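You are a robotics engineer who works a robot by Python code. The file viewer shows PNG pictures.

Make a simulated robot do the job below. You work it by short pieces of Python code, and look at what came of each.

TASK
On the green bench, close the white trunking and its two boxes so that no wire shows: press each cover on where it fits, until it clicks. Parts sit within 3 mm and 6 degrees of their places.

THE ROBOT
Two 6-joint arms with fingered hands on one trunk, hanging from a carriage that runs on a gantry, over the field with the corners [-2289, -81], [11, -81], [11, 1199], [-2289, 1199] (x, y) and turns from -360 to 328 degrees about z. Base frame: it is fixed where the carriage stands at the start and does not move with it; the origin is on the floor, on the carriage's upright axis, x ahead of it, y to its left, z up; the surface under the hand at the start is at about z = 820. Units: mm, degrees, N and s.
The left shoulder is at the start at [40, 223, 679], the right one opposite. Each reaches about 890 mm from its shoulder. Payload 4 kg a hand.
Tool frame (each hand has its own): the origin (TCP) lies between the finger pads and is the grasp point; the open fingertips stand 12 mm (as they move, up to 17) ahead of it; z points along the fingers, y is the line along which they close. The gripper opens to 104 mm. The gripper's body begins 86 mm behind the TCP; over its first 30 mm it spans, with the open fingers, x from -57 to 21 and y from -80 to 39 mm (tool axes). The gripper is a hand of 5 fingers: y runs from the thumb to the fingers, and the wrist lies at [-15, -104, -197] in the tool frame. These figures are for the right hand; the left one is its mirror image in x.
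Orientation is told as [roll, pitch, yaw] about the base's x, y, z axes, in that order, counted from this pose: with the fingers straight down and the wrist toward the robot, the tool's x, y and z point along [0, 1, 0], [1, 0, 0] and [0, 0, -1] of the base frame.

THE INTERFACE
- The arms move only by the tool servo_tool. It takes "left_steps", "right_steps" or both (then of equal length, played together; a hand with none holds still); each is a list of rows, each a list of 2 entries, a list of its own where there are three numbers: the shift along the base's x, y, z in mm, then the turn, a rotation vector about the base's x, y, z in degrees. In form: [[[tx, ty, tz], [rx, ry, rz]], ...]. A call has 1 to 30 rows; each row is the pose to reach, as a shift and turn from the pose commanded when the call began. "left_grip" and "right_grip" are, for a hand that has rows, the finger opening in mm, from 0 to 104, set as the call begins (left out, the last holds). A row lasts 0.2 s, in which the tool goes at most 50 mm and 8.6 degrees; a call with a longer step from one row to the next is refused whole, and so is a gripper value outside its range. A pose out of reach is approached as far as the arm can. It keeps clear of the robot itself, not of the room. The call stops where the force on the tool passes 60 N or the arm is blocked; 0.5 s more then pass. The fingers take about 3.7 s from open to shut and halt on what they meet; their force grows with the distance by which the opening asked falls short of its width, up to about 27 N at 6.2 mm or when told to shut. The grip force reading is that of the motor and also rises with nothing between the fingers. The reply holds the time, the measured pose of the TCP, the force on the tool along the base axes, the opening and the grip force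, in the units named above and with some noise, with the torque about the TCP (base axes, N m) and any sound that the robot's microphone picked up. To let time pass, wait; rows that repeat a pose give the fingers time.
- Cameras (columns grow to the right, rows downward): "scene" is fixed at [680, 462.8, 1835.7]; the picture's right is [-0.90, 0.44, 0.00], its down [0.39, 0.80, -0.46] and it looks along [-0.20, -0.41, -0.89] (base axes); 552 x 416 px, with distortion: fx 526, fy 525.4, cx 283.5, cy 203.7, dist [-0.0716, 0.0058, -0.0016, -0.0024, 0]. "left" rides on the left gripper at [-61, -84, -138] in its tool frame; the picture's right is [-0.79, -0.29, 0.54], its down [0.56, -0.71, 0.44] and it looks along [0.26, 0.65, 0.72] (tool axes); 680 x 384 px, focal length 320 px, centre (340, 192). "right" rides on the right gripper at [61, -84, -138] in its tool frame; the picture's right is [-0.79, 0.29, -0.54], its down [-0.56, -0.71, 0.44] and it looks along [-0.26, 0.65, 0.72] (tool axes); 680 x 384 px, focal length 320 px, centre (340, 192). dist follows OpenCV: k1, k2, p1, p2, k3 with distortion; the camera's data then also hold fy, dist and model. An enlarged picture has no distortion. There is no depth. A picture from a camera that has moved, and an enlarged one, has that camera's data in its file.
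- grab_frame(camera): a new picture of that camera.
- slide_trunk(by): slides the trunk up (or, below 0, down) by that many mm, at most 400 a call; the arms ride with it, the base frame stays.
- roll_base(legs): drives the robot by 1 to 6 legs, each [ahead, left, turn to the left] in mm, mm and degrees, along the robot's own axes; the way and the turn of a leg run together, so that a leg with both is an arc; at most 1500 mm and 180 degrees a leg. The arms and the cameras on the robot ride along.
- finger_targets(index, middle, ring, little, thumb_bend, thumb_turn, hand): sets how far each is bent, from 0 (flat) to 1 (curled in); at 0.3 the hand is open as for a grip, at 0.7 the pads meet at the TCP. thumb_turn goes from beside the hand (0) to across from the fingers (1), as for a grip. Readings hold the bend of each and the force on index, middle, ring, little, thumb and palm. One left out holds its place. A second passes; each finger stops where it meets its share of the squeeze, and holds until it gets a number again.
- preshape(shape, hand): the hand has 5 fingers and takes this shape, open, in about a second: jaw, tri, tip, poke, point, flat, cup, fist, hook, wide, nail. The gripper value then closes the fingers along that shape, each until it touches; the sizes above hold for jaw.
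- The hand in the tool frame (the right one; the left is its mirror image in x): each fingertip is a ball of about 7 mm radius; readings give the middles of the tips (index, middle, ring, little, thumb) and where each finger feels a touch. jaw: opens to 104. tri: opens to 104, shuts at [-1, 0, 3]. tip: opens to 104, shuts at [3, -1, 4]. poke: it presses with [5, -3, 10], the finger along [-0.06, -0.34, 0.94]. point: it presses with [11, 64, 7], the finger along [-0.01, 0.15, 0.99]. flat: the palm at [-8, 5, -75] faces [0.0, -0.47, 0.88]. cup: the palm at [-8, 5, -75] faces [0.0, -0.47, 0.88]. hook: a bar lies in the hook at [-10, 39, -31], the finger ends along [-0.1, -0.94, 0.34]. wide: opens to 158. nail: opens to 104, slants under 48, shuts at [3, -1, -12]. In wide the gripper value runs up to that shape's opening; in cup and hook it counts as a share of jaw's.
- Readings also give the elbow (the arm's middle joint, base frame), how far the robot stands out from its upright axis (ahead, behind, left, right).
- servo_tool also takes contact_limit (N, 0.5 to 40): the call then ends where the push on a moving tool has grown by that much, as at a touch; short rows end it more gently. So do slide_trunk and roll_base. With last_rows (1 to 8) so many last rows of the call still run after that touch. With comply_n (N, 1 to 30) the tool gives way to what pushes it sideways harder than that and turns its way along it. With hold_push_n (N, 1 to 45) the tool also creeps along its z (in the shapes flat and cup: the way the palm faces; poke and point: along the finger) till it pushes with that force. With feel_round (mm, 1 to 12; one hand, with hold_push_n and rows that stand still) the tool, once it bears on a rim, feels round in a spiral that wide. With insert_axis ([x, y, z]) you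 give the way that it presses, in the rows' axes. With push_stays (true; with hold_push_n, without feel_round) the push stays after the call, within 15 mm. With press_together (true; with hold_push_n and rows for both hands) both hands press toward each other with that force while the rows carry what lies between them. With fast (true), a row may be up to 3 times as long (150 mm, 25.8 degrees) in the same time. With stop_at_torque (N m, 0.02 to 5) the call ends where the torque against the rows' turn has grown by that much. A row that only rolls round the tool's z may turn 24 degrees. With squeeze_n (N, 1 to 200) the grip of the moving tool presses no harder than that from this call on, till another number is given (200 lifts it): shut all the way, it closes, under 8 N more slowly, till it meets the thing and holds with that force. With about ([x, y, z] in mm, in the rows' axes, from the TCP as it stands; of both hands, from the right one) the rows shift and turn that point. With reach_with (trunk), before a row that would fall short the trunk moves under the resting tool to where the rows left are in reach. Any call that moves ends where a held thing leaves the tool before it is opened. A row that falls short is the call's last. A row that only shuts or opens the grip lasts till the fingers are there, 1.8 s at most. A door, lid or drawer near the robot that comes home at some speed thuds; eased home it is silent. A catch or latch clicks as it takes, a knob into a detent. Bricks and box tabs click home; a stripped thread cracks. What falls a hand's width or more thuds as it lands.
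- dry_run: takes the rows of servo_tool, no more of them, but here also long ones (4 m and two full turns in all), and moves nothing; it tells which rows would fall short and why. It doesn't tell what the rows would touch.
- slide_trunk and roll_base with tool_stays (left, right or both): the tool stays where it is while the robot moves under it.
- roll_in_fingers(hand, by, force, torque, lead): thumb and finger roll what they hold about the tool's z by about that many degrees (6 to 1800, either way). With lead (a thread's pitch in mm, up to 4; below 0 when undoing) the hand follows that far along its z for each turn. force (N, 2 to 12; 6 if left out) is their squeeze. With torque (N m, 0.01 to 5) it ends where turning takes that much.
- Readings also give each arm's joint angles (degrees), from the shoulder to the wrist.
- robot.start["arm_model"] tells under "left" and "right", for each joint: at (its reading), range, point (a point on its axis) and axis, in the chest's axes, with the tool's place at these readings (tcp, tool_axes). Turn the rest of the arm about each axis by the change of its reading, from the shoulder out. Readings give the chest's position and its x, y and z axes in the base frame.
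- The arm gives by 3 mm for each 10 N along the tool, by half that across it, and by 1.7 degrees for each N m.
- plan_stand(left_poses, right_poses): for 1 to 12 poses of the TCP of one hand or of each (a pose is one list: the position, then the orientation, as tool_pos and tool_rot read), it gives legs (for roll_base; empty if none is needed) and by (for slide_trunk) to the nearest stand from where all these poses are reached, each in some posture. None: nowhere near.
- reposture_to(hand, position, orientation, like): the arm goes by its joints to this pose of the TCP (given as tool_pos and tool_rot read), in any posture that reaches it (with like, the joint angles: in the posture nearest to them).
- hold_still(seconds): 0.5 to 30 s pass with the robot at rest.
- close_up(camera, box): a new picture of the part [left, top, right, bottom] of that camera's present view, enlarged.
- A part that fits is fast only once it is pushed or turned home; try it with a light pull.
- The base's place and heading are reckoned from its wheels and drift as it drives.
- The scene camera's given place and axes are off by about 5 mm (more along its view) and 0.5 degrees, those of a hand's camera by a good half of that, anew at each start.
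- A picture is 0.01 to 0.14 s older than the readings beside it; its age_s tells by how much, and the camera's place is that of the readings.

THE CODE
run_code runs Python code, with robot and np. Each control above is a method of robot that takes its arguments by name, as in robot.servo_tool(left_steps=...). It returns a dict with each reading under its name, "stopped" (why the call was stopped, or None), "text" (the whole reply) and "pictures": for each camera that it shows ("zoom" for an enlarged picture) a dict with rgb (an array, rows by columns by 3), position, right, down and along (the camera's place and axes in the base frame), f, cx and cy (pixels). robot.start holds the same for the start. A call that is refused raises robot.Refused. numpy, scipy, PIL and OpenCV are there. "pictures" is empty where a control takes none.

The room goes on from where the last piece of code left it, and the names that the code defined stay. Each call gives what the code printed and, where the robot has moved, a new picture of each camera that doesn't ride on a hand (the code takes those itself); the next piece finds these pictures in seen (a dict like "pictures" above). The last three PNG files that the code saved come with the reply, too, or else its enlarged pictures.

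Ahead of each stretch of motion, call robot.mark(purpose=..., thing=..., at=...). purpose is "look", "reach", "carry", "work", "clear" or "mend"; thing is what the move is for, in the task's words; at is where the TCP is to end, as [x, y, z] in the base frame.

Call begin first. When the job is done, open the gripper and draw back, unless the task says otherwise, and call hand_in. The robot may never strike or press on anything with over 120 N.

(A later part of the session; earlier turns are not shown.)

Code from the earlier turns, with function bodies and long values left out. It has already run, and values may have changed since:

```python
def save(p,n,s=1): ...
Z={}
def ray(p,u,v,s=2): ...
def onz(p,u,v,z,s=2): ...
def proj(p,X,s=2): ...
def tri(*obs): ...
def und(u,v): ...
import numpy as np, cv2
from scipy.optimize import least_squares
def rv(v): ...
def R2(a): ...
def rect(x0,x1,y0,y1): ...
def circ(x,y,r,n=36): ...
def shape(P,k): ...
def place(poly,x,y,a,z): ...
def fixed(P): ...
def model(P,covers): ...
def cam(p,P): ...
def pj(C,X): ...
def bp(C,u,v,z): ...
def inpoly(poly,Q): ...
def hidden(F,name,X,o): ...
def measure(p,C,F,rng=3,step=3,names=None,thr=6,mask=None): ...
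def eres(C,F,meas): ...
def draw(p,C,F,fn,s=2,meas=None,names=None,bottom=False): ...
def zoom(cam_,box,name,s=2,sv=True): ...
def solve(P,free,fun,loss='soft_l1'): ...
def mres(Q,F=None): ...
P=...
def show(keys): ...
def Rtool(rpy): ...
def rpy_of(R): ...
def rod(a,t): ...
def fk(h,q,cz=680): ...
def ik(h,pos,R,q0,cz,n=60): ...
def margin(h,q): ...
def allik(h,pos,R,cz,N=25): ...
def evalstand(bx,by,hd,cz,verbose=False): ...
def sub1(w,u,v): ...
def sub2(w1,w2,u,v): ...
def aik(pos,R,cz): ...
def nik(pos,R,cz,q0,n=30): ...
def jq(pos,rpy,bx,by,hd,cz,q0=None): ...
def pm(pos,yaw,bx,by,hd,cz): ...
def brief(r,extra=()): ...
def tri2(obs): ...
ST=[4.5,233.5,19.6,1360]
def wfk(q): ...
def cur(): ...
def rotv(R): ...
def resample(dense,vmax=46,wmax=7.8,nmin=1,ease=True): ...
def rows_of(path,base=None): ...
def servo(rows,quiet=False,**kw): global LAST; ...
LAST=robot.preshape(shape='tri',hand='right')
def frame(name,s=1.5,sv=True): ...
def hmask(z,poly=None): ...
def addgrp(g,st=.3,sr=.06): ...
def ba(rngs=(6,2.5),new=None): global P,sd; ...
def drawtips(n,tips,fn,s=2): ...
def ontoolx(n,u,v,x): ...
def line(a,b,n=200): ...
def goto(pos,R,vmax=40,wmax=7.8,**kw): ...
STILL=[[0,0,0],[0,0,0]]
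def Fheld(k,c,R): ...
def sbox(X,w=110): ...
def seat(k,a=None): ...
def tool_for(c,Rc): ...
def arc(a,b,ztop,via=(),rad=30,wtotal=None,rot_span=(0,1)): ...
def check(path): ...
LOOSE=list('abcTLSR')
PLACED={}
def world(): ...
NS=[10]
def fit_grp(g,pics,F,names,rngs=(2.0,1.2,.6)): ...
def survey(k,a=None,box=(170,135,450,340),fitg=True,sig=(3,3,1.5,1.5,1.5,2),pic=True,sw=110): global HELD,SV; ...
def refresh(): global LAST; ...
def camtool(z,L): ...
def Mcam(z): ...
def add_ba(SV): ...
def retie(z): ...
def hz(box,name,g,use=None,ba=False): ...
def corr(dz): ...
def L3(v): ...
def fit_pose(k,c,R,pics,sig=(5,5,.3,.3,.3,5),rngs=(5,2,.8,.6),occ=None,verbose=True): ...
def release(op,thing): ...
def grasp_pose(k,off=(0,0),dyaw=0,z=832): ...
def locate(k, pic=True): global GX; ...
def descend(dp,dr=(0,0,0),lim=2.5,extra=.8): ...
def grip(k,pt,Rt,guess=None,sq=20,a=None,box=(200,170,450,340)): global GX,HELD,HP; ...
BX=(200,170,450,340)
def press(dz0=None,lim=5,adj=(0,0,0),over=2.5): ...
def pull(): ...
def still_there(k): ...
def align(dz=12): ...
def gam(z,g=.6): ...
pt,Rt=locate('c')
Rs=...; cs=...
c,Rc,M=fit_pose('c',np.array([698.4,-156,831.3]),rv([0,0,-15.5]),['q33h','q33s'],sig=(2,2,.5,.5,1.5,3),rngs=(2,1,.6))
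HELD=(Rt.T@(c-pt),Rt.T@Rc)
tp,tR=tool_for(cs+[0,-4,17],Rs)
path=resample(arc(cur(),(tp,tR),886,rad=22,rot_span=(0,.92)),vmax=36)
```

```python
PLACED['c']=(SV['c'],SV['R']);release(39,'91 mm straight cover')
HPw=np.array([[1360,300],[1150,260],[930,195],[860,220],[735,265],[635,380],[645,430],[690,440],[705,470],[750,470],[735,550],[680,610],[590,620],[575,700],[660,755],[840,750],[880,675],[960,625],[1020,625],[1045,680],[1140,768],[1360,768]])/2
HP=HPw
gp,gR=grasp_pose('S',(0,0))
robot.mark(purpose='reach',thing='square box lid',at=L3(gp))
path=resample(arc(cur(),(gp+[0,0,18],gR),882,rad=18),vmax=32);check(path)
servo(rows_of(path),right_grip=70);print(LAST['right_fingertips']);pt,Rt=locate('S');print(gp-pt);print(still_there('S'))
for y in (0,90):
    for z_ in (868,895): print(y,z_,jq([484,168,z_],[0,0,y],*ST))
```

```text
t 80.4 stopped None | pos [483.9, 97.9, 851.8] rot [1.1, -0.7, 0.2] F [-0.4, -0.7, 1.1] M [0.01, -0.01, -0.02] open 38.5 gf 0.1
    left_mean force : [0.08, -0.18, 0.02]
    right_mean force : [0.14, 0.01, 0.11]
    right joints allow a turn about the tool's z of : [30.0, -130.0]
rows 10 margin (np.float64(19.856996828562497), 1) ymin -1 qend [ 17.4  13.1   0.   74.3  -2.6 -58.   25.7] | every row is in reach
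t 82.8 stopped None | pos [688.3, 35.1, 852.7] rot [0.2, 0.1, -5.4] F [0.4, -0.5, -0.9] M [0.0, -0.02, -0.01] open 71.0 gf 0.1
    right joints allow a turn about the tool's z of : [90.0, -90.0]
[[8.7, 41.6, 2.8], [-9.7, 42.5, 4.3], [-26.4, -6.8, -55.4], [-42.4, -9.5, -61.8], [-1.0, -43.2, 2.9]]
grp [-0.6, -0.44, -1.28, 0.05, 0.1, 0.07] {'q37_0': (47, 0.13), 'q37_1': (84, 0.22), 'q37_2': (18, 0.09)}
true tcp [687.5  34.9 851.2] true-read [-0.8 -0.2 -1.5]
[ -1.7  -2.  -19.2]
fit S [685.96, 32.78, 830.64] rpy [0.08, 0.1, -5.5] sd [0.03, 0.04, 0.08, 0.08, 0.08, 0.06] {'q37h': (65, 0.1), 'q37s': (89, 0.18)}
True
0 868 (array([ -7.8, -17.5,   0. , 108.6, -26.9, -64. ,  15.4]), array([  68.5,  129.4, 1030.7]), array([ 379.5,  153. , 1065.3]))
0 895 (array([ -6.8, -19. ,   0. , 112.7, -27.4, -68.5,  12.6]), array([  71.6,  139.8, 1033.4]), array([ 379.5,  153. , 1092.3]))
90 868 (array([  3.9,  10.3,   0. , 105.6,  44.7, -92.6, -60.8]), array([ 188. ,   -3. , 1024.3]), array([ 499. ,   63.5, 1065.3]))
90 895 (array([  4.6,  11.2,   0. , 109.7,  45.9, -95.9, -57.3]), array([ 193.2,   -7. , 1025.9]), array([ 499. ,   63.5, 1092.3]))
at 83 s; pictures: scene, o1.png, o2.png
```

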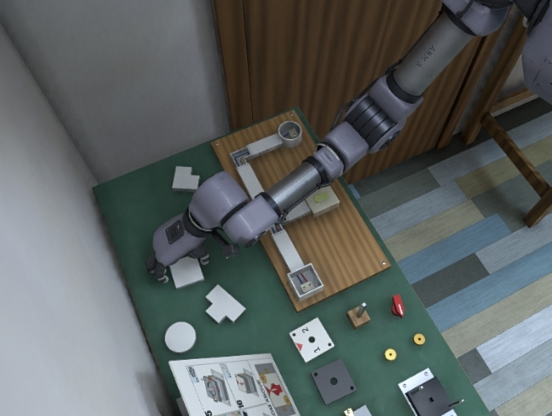

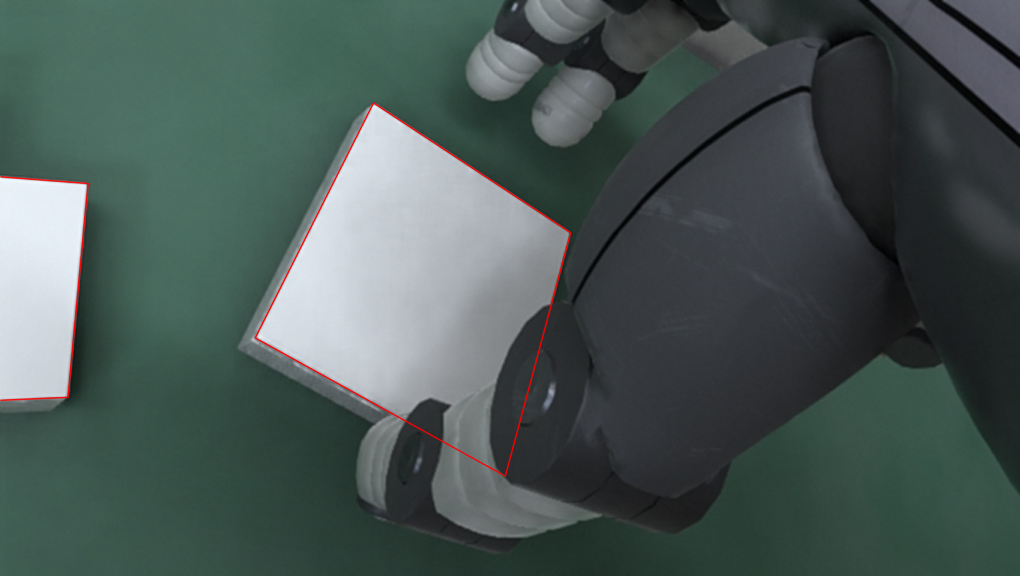

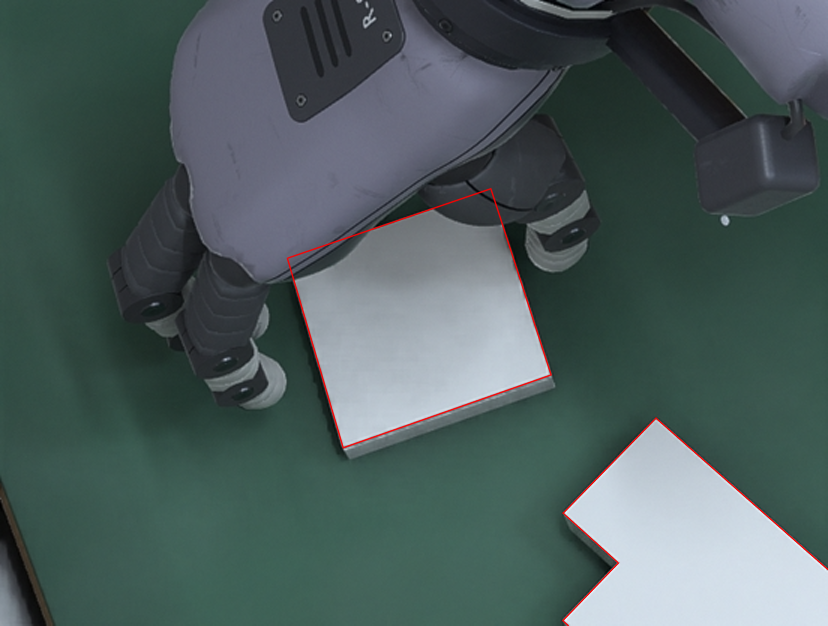

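```python
def grip(k,pt,Rt,guess=None,sq=20,box=BX,dy=-1.0,sig=(3,3,.6,.7,1.5,4)):
    global HELD
    g='q%d'%NS[0]
    servo([STILL],right_grip=0,squeeze_n=sq);print(LAST['right_finger forces'],LAST['right_fingertips'])
    c=np.array([P[k+'x'],P[k+'y'],P['zb']+shape(P,k)[1]+.2]);h=Rt.T@(c-pt)
    if guess is not None: h[1]=guess
    LOOSE.remove(k)
    hz(box,g+'g',g);zoom('scene',sbox(c,110),g+'gs',sv=False)
    c,Rc,M=fit_pose(k,pt+Rt@h,rv([0,0,P[k+'a']+dy]),[g+'g',g+'gs'],sig=sig,rngs=(3,1.5,.7,.6))
    HELD=(Rt.T@(c-pt),Rt.T@Rc);print('in hand',HELD[0])
    for n,fn in ((g+'g','o1.png'),(g+'gs','o2.png')): draw(Z[n],cam(Z[n],P),Fheld(k,c,Rc),fn,meas=M[n],s=1.5)
descend((gp-pt)*[.5,.5,1],extra=.5);pt,Rt=locate('S')
if still_there('S') and pt[2]<833:
    HP=(HPw[:1].tolist()+[[575,130],[465,97],[430,110],[367,138],[320,195],[325,222],[348,226],[354,242],[374,242],[368,272],[342,300],[298,303],[292,340],[335,370],[420,370],[440,337],[480,312],[510,312],[522,340],[570,384],[680,384]]);HP=np.array(HP,float);HP58=HP.copy()
    grip('S',pt,Rt,guess=-.5)
    cs,Rs=seat('S');tp,tR=tool_for(cs+[0,0,14],Rs);print(cs,tp,rpy_of(tR))
    path=resample(arc(cur(),(tp,tR),892,rad=22,rot_span=(0,.92)),vmax=34);check(path);print(np.array([np.r_[p,rpy_of(R)[2]] for p,R in path]))
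```

```text
t 85.3 stopped None | pos [686.8, 32.2, 832.5] rot [0.0, -0.2, -5.3] F [-0.4, 0.3, 2.4] M [-0.03, -0.07, 0.06] open 71.3 gf 0.0
    right_touch : [None, [-10.8, 43.1, 12.0], None, None, None]
    right joints allow a turn about the tool's z of : [80.0, -80.0]
grp [0.22, -1.53, -0.59, 0.39, 0.17, 0.02] {'q38_0': (55, 0.21), 'q38_1': (63, 0.28), 'q38_2': (5, 0.24)}
true tcp [686.6  31.6 831.2] true-read [-0.2 -0.6 -1.3]
fit S [685.94, 32.83, 830.71] rpy [0.02, -0.02, -5.48] sd [0.03, 0.04, 0.12, 0.1, 0.09, 0.07] {'q38h': (42, 0.14), 'q38s': (75, 0.2)}
t 87.6 stopped None | pos [687.1, 32.3, 832.3] rot [0.1, 0.0, -5.4] F [-0.2, 0.3, 2.9] M [-0.05, 0.03, -0.03] open 50.2 gf 20.1
    left_mean force : [0.07, 0.03, 0.13]
    right_mean force : [0.24, 0.15, 2.86]
    right_touch : [[7.5, 27.8, 3.6], [-9.9, 27.7, 3.8], None, None, [0.4, -30.9, 4.5]]
    right joints allow a turn about the tool's z of : [80.0, -80.0]
[10.3, 10.7, 0.0, 0.1, 21.1, 0.0] [[7.9, 32.6, 4.2], [-10.1, 31.8, 3.6], [-26.2, -7.2, -61.1], [-42.2, -9.6, -66.6], [-1.2, -34.3, 2.2]]
fit S [685.49, 32.72, 830.8] rpy [0.56, 0.27, -5.4] sd [0.05, 0.05, 0.2, 0.41, 0.17, 0.09] {'q38g': (40, 0.12), 'q38gs': (61, 0.14)}
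in hand [ 1.  -1.3  0.4]
[484.2 168.1 867.3] [485.4 167.1 881.7] [-0.2 -0.3  0.1]
rows 10 margin (np.float64(4.880606832239074), 1) ymin 1 qend [ -7.3 -18.1   0.  110.6 -27.2 -66.   13.9] | right hand would fall short: row 9, 10 (row 9: the arm would meet the robot's body; short by 24.0 mm and 0.0 degrees; no clear posture reaches the last pose from here; it does with the tool turned by [11.0, 11.0, 0.0] degrees about the base axes; with reach_with the robot looks for a place from which the rows are in reach)
[[687.1  32.3 848.9  -5.4]
 [685.2  33.6 881.9  -5.3]
 [660.5  50.1 892.   -4.6]
 [632.9  68.5 892.   -3.8]
 [605.3  87.  892.   -3. ]
 [577.7 105.4 892.   -2.2]
 [550.1 123.9 892.   -1.3]
 [522.5 142.3 892.   -0.5]
 [494.6 161.  891.3   0.1]
 [485.4 167.1 881.7   0.1]]
at 88 s; pictures: scene, o1.png, o2.png
```

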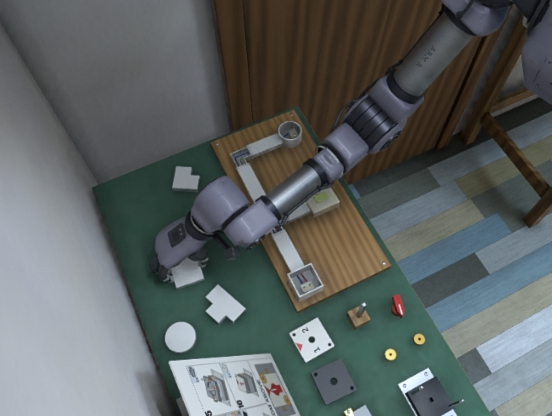

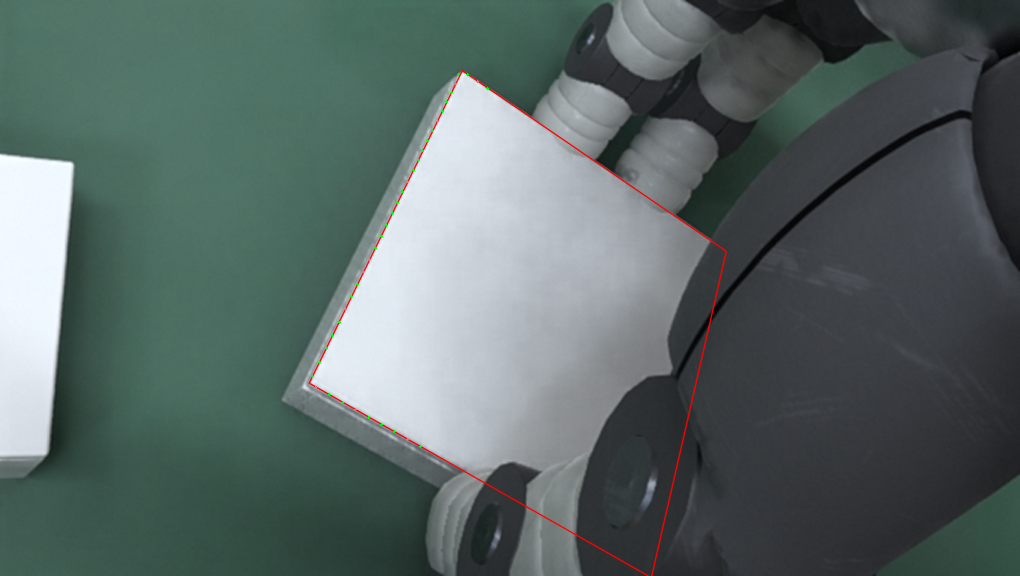

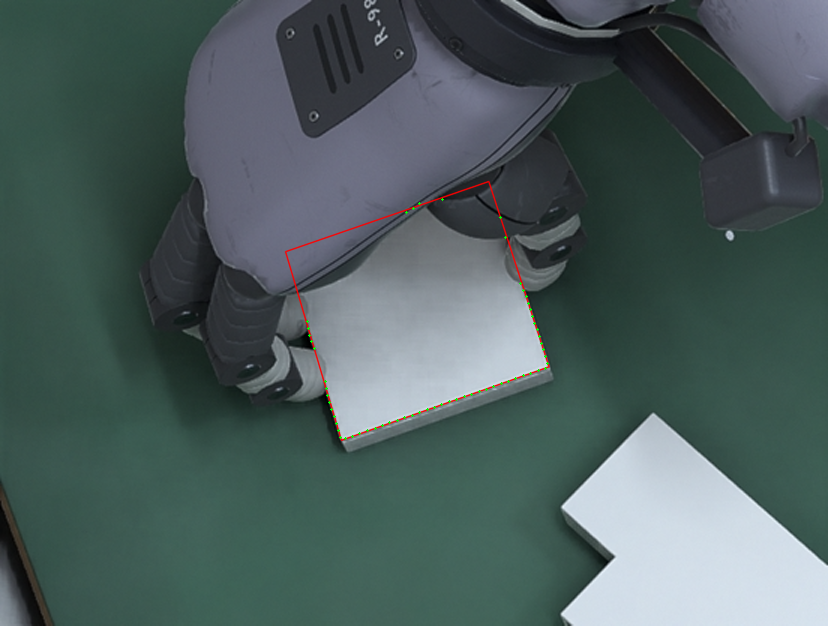

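```python
cs,Rs=seat('S',90);tp,tR=tool_for(cs+[0,0,13],Rs);print(cs,tp,rpy_of(tR))
path=resample(arc(cur(),(tp,tR),892,rad=22,rot_span=(0,.94)),vmax=34);check(path)
d=robot.dry_run(right_steps=rows_of(path+[(tp-[0,0,16],tR)]))
if d['text'].startswith('every'):
    robot.mark(purpose='carry',thing='square box lid',at=L3(tp-[0,0,13]))
    servo(rows_of(path));GX=np.zeros(6)
    survey('S',90,box=BX,sig=(.7,.7,.5,1,1,1.5));
    z=retie(frame('f',sv=False));z['grp']=SV['g'];draw(z,cam(z,P),world(),'o3.png',s=1.5)
```

```text
[484.2 168.1 867.3] [485.1 169.3 880.7] [-0.2 -0.3 90.1]
rows 16 margin (np.float64(20.343089143693163), 5) ymin -44 qend [  4.3  10.6   0.  107.5  45.3 -94.  -59.4] | every row is in reach
t 92.0 stopped None | pos [481.9, 168.8, 881.2] rot [0.1, 0.0, 90.1] F [0.6, 0.1, -0.4] M [-0.03, 0.02, 0.0] open 49.5 gf 20.5
    right_touch : [[7.3, 28.0, 3.9], [-9.3, 28.2, 4.6], None, None, [-1.6, -29.9, 3.0]]
    right joints allow a turn about the tool's z of : [70.0, -30.0]
grp [-0.17, -0.8, -0.9, -0.08, -0.11, -0.1] {'q39_1': (16, 0.15), 'q39_2': (18, 0.07)}
fit S [481.02, 165.33, 881.34] rpy [0.57, 1.41, 89.62] sd [0.05, 0.06, 0.18, 0.17, 0.57, 0.08] {'q39h': (40, 0.13), 'q39s': (24, 0.21)}
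in hand [1.12, -2.36, -1.04] slip [0.15, -1.11, -1.46] [1.06, 0.41, 0.27] tcp true-read [0.24, -1.11, -0.9]
ERR pos [-3.16, -2.75, 14.04] rot [-1.41, 0.58, -0.37]
at 92 s; pictures: scene, o1.png, o2.png, o3.png
```

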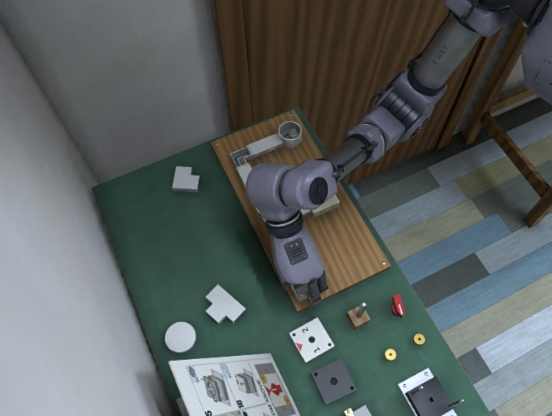

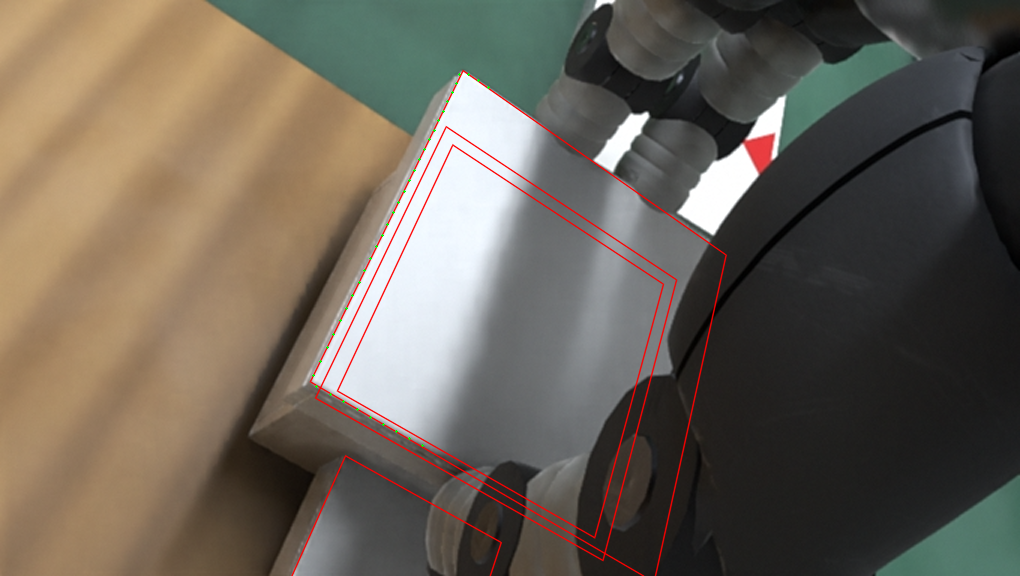

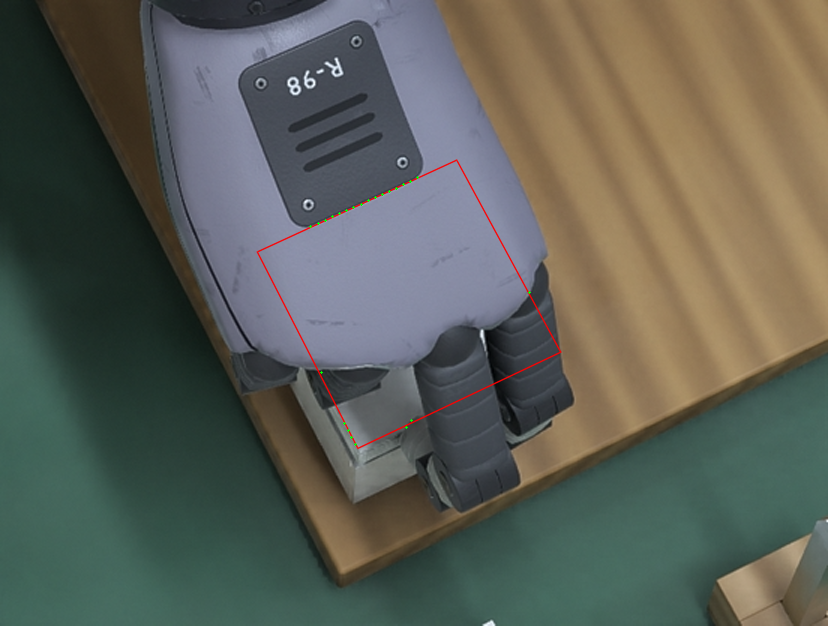

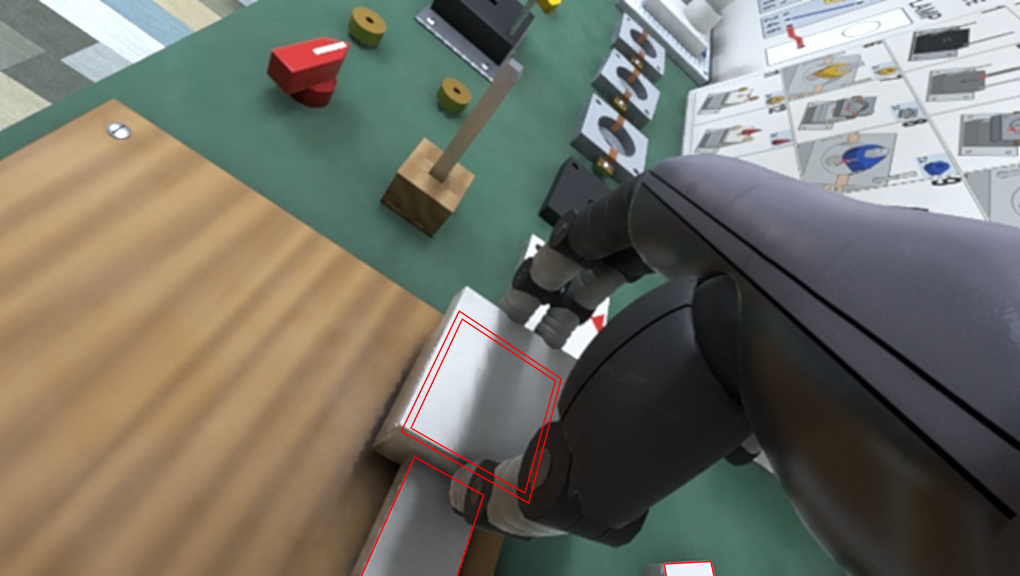

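```python
F=world();F.update(Fheld('S',SV['c'],SV['R']))
z=zoom('scene',sbox([500,192,865],32),'sz',sv=False);draw(z,cam(z,P),F,'o1.png',bottom=True,names=['S','sq']);save(z,'o2.png',2)
z=hz([235,255,335,330],'hz',SV['g']);draw(gam(z),cam(z,P),F,'o3.png',bottom=True,names=['S','sq','c'])
```

```text
at 92 s; pictures: o1.png, o2.png, o3.png
```

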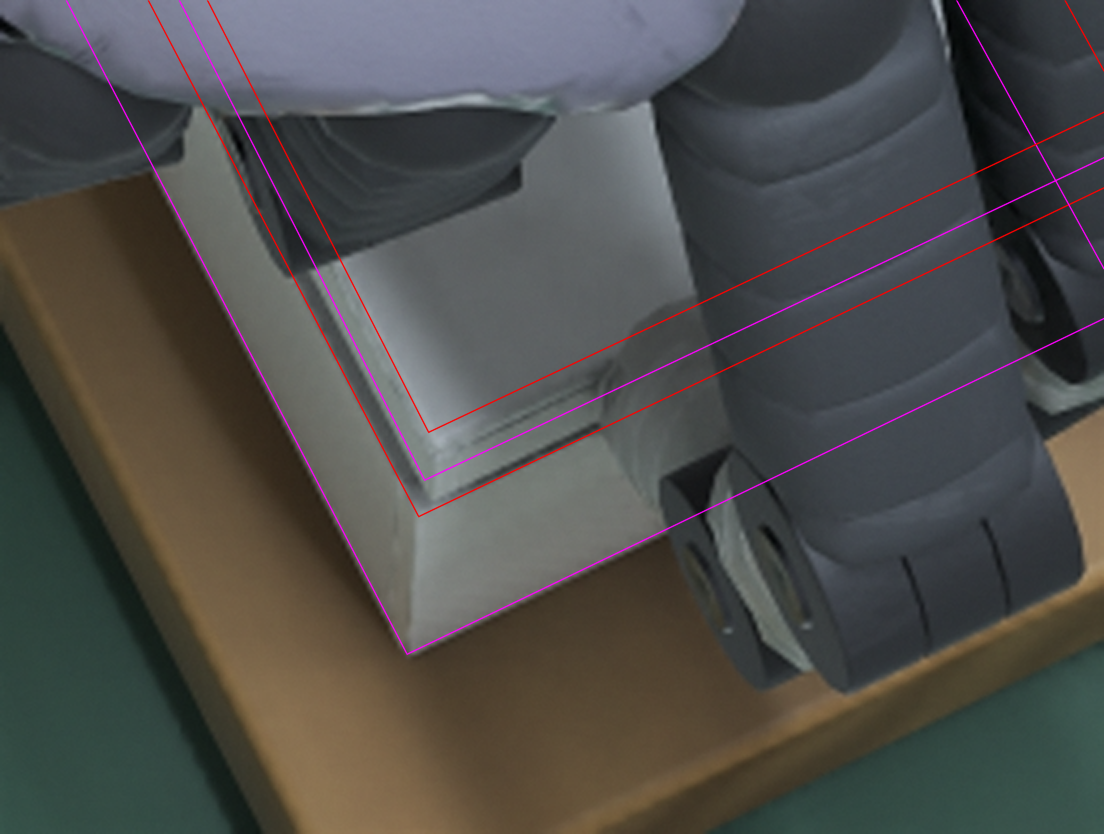

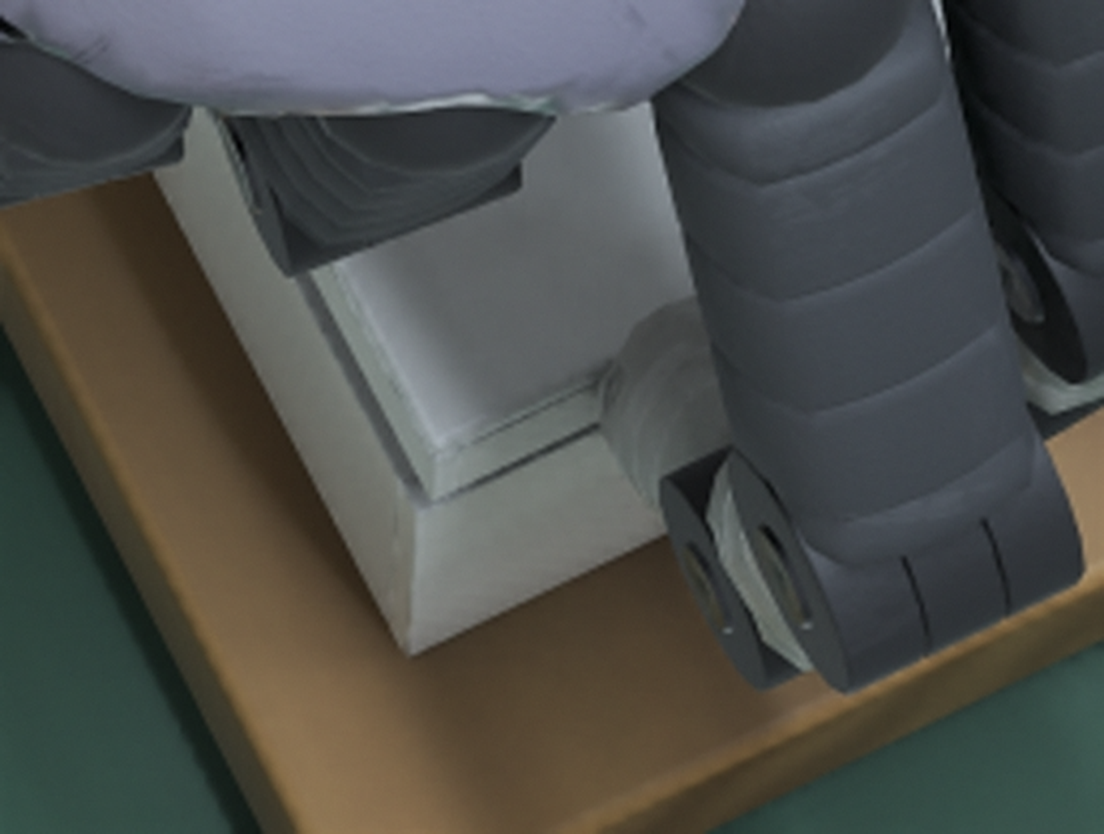

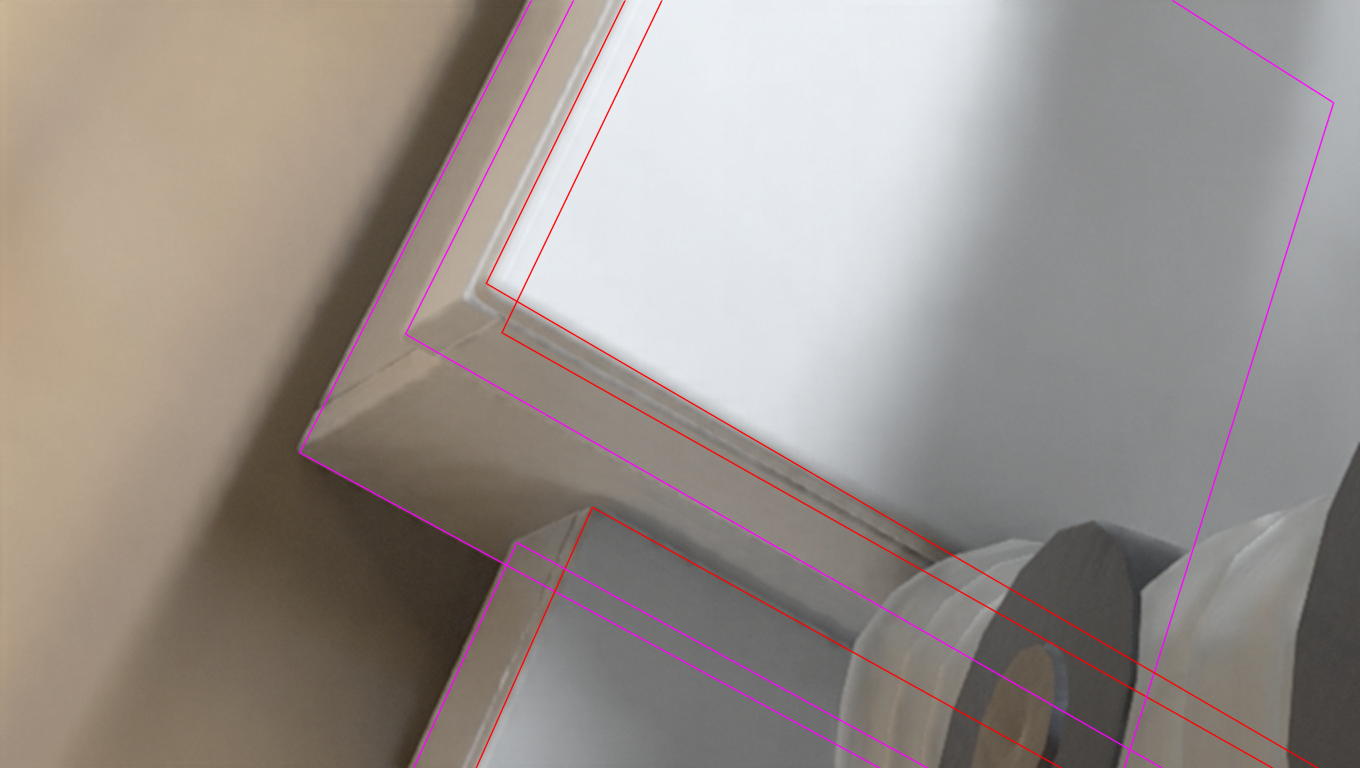

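```python
def fit_manual(k,c,R,hn,pts,sig=(3,3,3,.5,.5,2)):
    # pts: (picture, local xyz, u, v) at 2x
    x=np.zeros(6);sig=np.array(sig,float);C=cam(Z[hn],P)
    M=measure(Z[hn],C,Fheld(k,SV['c'],SV['R']),rng=3,step=2,names=[k])
    def f(x):
        Rr=rv(x[3:])@R;r=eres(C,Fheld(k,c+x[:3],Rr),M)/.7
        m=[(pj(cam(Z[n],P),c+x[:3]+Rr@np.array(X,float))[0]-[u/2,v/2])/1.0 for n,X,u,v in pts]
        return np.concatenate([np.sign(r)*np.sqrt(np.log1p(r*r)),x/sig]+m)
    x0=np.r_[SV['c']-c,rotv(SV['R']@R.T)]
    s=least_squares(f,x0,method='lm');x=s.x;print('res',s.fun[-2*len(pts):] if pts else '', 'sd',np.round(np.sqrt(np.diag(np.linalg.inv(s.jac.T@s.jac))),2).tolist())
    return c+x[:3],rv(x[3:])@R
def setSV(c,R):
    global HELD
    SV['c'],SV['R']=c,R;Rt=rv(GX[3:])@cur()[1];HELD=(Rt.T@(c-SV['pt']),Rt.T@R)
    print('in hand',np.round(HELD[0],2).tolist(),'ERR pos',np.round(c-SV['cs'],2).tolist(),'rot',np.round(rotv(R@SV['Rs'].T),2).tolist())
h=P['Sw']/2
c,Rc=fit_manual('S',SV['c'],rv([0,0,89.7]),SV['g']+'h',[('sz',[h,-h,-10],433,500)]);setSV(c,Rc)
```

```text
res [-0.8  0.2] sd [0.05, 0.1, 0.19, 0.22, 0.43, 0.09]
in hand [0.79, -1.39, 0.13] ERR pos [-2.83, -1.78, 12.87] rot [-0.1, 0.02, 0.08]
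at 92 s; pictures: none, as the robot has not moved
```

```python
SMASK=[False]
_fp=fit_pose
def survey_h(k,a=None,sig=(.25,.15,.15,.2,.2,1),box=BX):
    # hand camera only
    global fit_pose
    def fp(k,c,R,pics,**kw):
        c2,R2_,M=_fp(k,c,R,pics[:1],**dict(kw,rngs=(1,.7,.6)));M[pics[1]]=[];return c2,R2_,M
    fit_pose=fp
    try: survey(k,a,box=box,sig=sig)
    finally: fit_pose=_fp
SV['cs']=SV['cs']+[-.3,-.2,0];align(10.5);survey_h('S',90)
F=world();F.update(Fheld('S',SV['c'],SV['R']))
z=zoom('scene',sbox([500,192,865],32),'sz',sv=False);draw(z,cam(z,P),F,'o2.png',bottom=True,names=['S'])
z=hz([235,255,335,330],'hz',SV['g']);draw(gam(z),cam(z,P),F,'o3.png',bottom=True,names=['S','sq','c'])
```

```text
[ 2.5  1.6 -2.4] [ 0.1 -0.  -0.1]
t 92.8 stopped None | pos [487.3, 171.0, 877.3] rot [0.1, 0.0, 90.1] F [0.8, -0.4, -0.5] M [0.0, -0.03, 0.0] open 49.5 gf 19.9
    right_touch : [[7.4, 28.0, 3.4], [-10.1, 27.7, 4.0], None, None, [-0.8, -30.3, 3.5]]
    right joints allow a turn about the tool's z of : [70.0, -30.0]
grp [-1.95, -1.57, 0.09, -0.15, -0.05, -0.15] {'q40_1': (16, 0.07), 'q40_2': (18, 0.06)}
fit S [484.92, 167.5, 877.06] rpy [0.04, 0.22, 89.93] sd [0.04, 0.08, 0.13, 0.15, 0.19, 0.09] {'q40h': (40, 0.09)}
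in hand [0.76, -1.4, 0.17] slip [-0.02, -0.01, 0.03] [0.06, -0.05, 0.07] tcp true-read [-1.62, -2.09, -0.08]
ERR pos [0.74, -0.57, 9.76] rot [-0.22, 0.04, -0.05]
at 93 s; pictures: scene, o1.png, o2.png, o3.png
```

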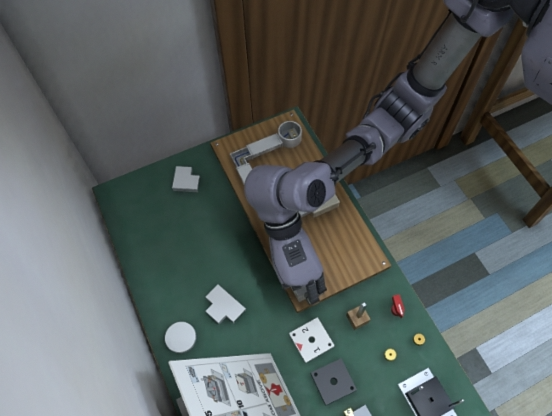

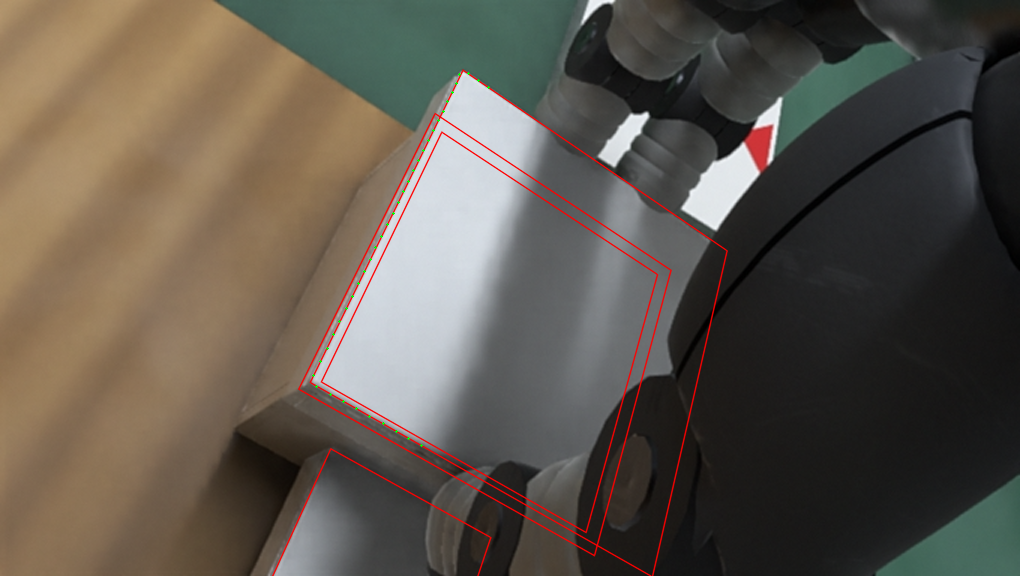

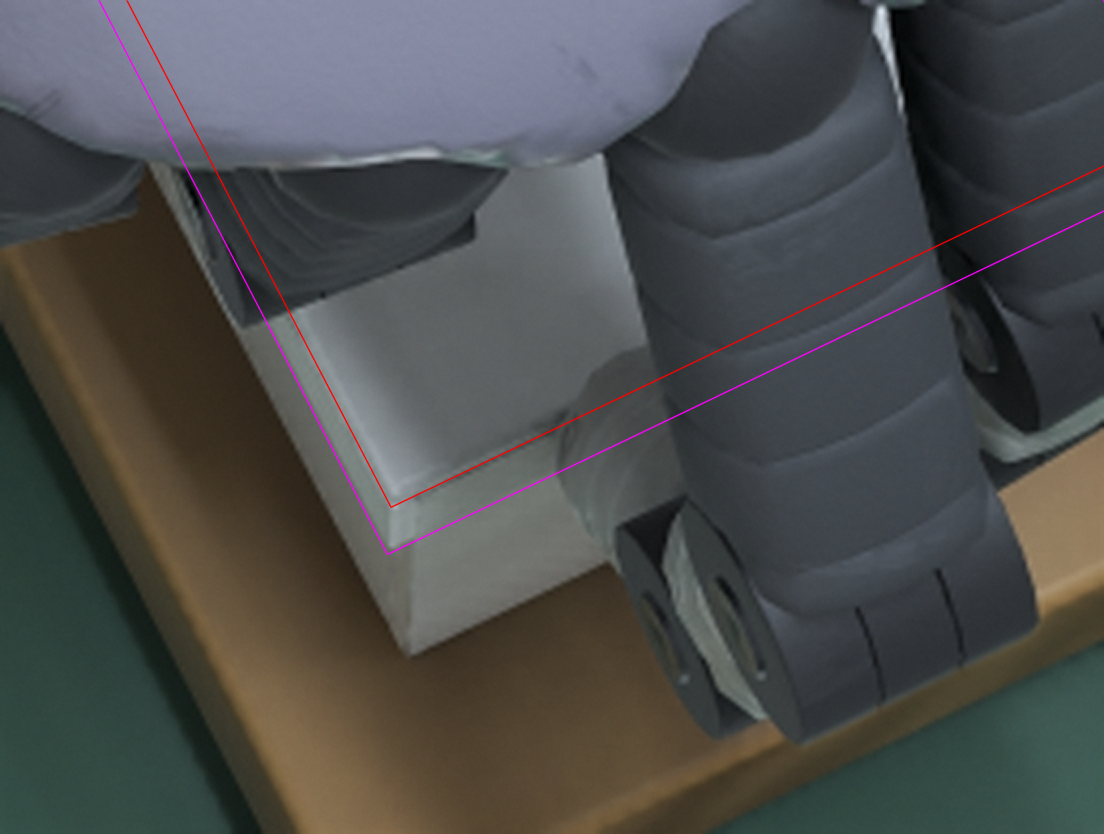

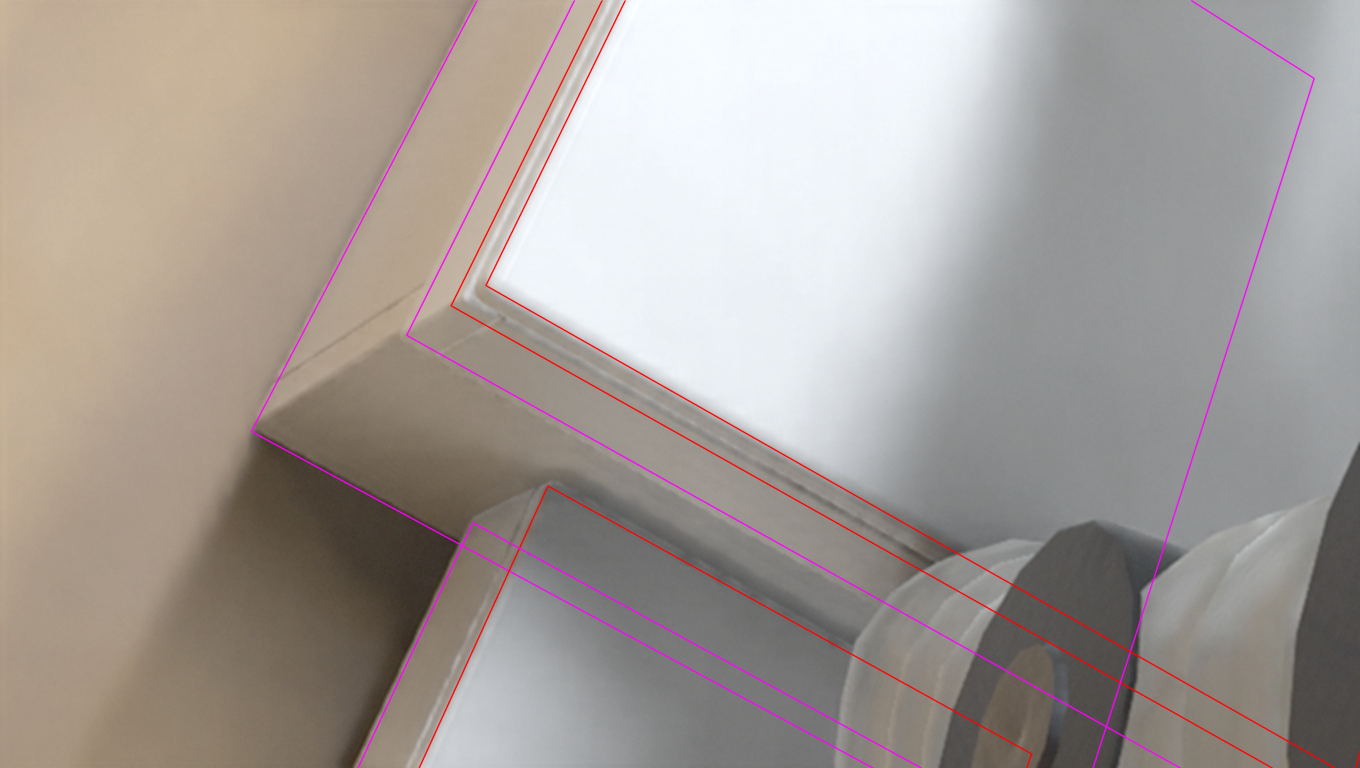

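```python
robot.mark(purpose='work',thing='square box lid',at=L3(cur()[0]-[0,0,10]))
press(adj=(0,.1,0))
if 'heard' in LAST: print('holds',pull())
survey_h('S',90,sig=(.5,.5,.3,3,3,1.5))
F=world();F.update(Fheld('S',SV['c'],SV['R']))
z=zoom('scene',sbox([500,192,865],32),'sz',sv=False);draw(z,cam(z,P),F,'o2.png',bottom=True,names=['S'])
```

```text
[-0.7  0.7 -0.8] [ 0.2 -0.   0. ]
t 95.1 stopped stopped in row 9 (right hand): the force on the tool changed by as much as was asked; the commanded pose now lies on the row's line, as far along as the tool got | pos [487.2, 170.2, 869.4] rot [-0.2, -0.4, 90.0] F [-0.1, -0.4, 1.7] M [-0.06, 0.01, 0.02] open 49.3 gf 20.5
    right_touch : [[8.2, 27.3, 3.9], [-10.0, 27.7, 4.2], None, None, [-0.8, -30.2, 2.8]]
    right joints allow a turn about the tool's z of : [70.0, -40.0]
    stopped in row 9 (right hand) : the force on the tool changed by as much as was asked; the commanded pose now lies on the row's line, as far along as the tool got
grp [-1.87, -0.14, -0.03, 0.03, 0.05, 0.03] {'q41_1': (14, 0.08), 'q41_2': (16, 0.04)}
fit S [484.45, 168.86, 869.2] rpy [-0.63, -0.31, 89.99] sd [0.11, 0.23, 0.29, 0.37, 0.82, 0.12] {'q41h': (40, 0.08)}
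in hand [0.74, -1.3, 0.15] slip [-0.03, 0.1, -0.02] [0.05, -0.47, 0.02] tcp true-read [-2.02, -0.04, -0.04]
ERR pos [0.27, 0.78, 1.9] rot [0.31, -0.63, 0.01]
at 95 s; pictures: scene, o1.png, o2.png
```

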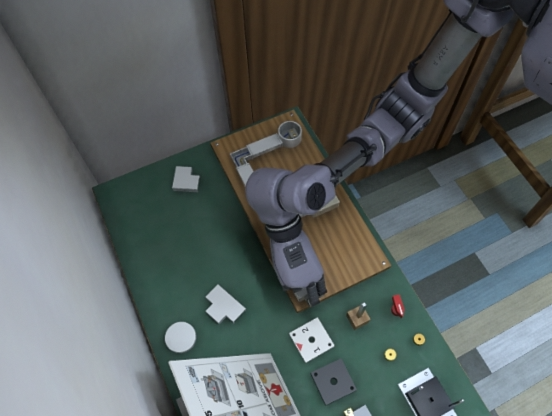

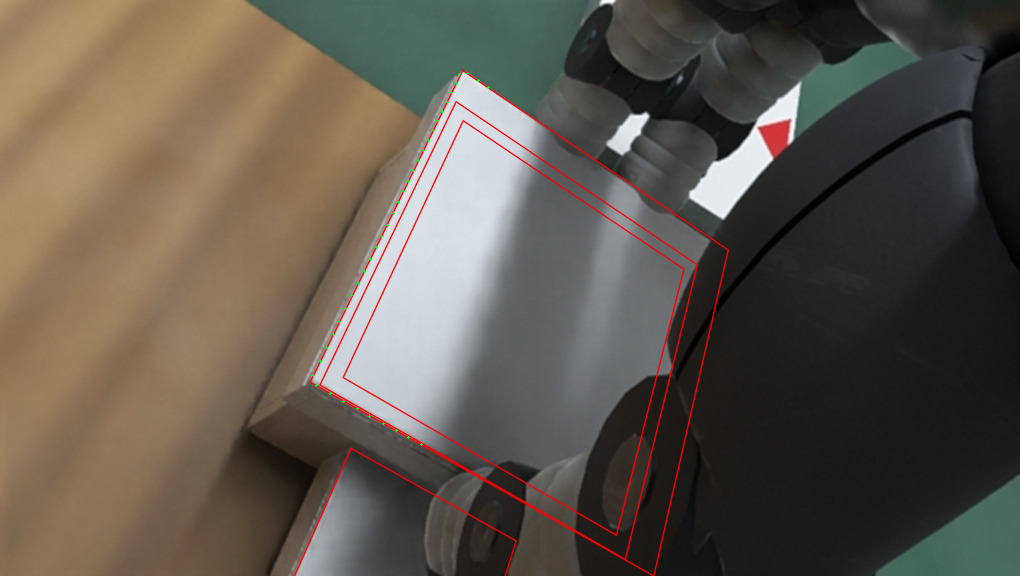

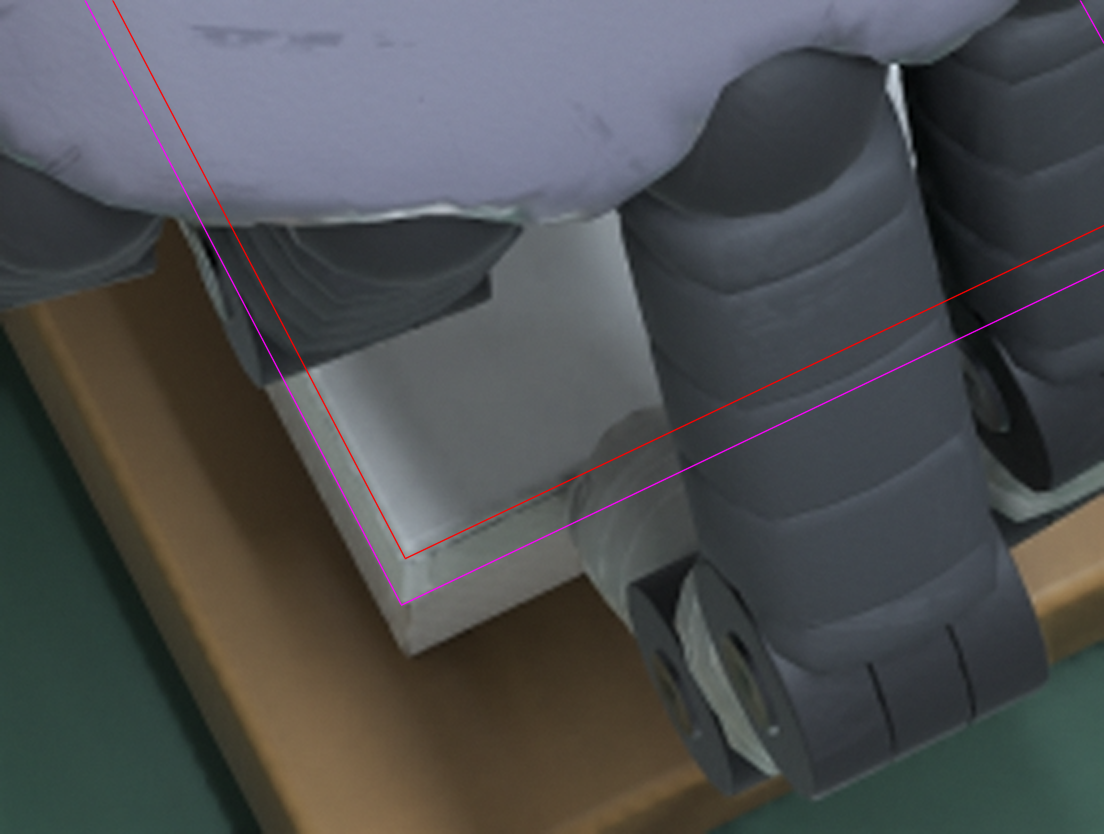

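```python
servo([[[0,-.3,-d],[0,0,0]] for d in (1.5,3,4.5,6,7,8)],contact_limit=13)
if 'heard' in LAST: print('holds',pull())
survey_h('S',90,sig=(.5,.5,1,3,3,1.5))
F=world();F.update(Fheld('S',SV['c'],SV['R']))
z=zoom('scene',sbox([500,192,865],32),'sz',sv=False);draw(z,cam(z,P),F,'o2.png',bottom=True,names=['S'])
```

```text
t 97.0 stopped stopped in row 6 (right hand): the force on the tool changed by as much as was asked; the commanded pose now lies on the row's line, as far along as the tool got | pos [485.5, 171.3, 868.0] rot [-0.2, -0.4, 90.0] F [-1.5, 0.1, 3.0] M [-0.07, 0.0, 0.02] open 49.3 gf 19.9
    right_touch : [[8.3, 28.4, 3.6], [-9.8, 26.3, 4.0], None, None, [-0.1, -30.3, 2.9]]
    right joints allow a turn about the tool's z of : [70.0, -40.0]
    heard : snap
    stopped in row 6 (right hand) : the force on the tool changed by as much as was asked; the commanded pose now lies on the row's line, as far along as the tool got
t 98.3 stopped stopped in row 4 (right hand): the force on the tool changed by as much as was asked; the commanded pose now lies on the row's line, as far along as the tool got | pos [486.9, 170.5, 868.1] rot [-0.2, -0.4, 90.0] F [0.4, 0.4, -0.6] M [-0.05, 0.01, 0.02] open 49.2 gf 20.1
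    right_touch : [[7.7, 27.7, 4.3], [-9.7, 26.8, 4.0], None, None, [-0.5, -30.1, 2.7]]
    right joints allow a turn about the tool's z of : [70.0, -40.0]
    stopped in row 4 (right hand) : the force on the tool changed by as much as was asked; the commanded pose now lies on the row's line, as far along as the tool got
holds True
grp [-1.86, -0.66, 0.26, -0.04, -0.02, -0.02] {'q42_1': (14, 0.06), 'q42_2': (16, 0.06)}
fit S [484.4, 168.42, 868.11] rpy [-1.03, 0.03, 89.84] sd [0.15, 0.36, 0.69, 0.46, 0.92, 0.14] {'q42h': (40, 0.07)}
in hand [0.72, -1.31, 0.19] slip [-0.02, -0.01, 0.04] [0.27, -0.34, 0.1] tcp true-read [-1.79, -0.78, 0.22]
ERR pos [0.22, 0.34, 0.81] rot [-0.03, -1.03, -0.14]
at 98 s; pictures: scene, o1.png, o2.png
```

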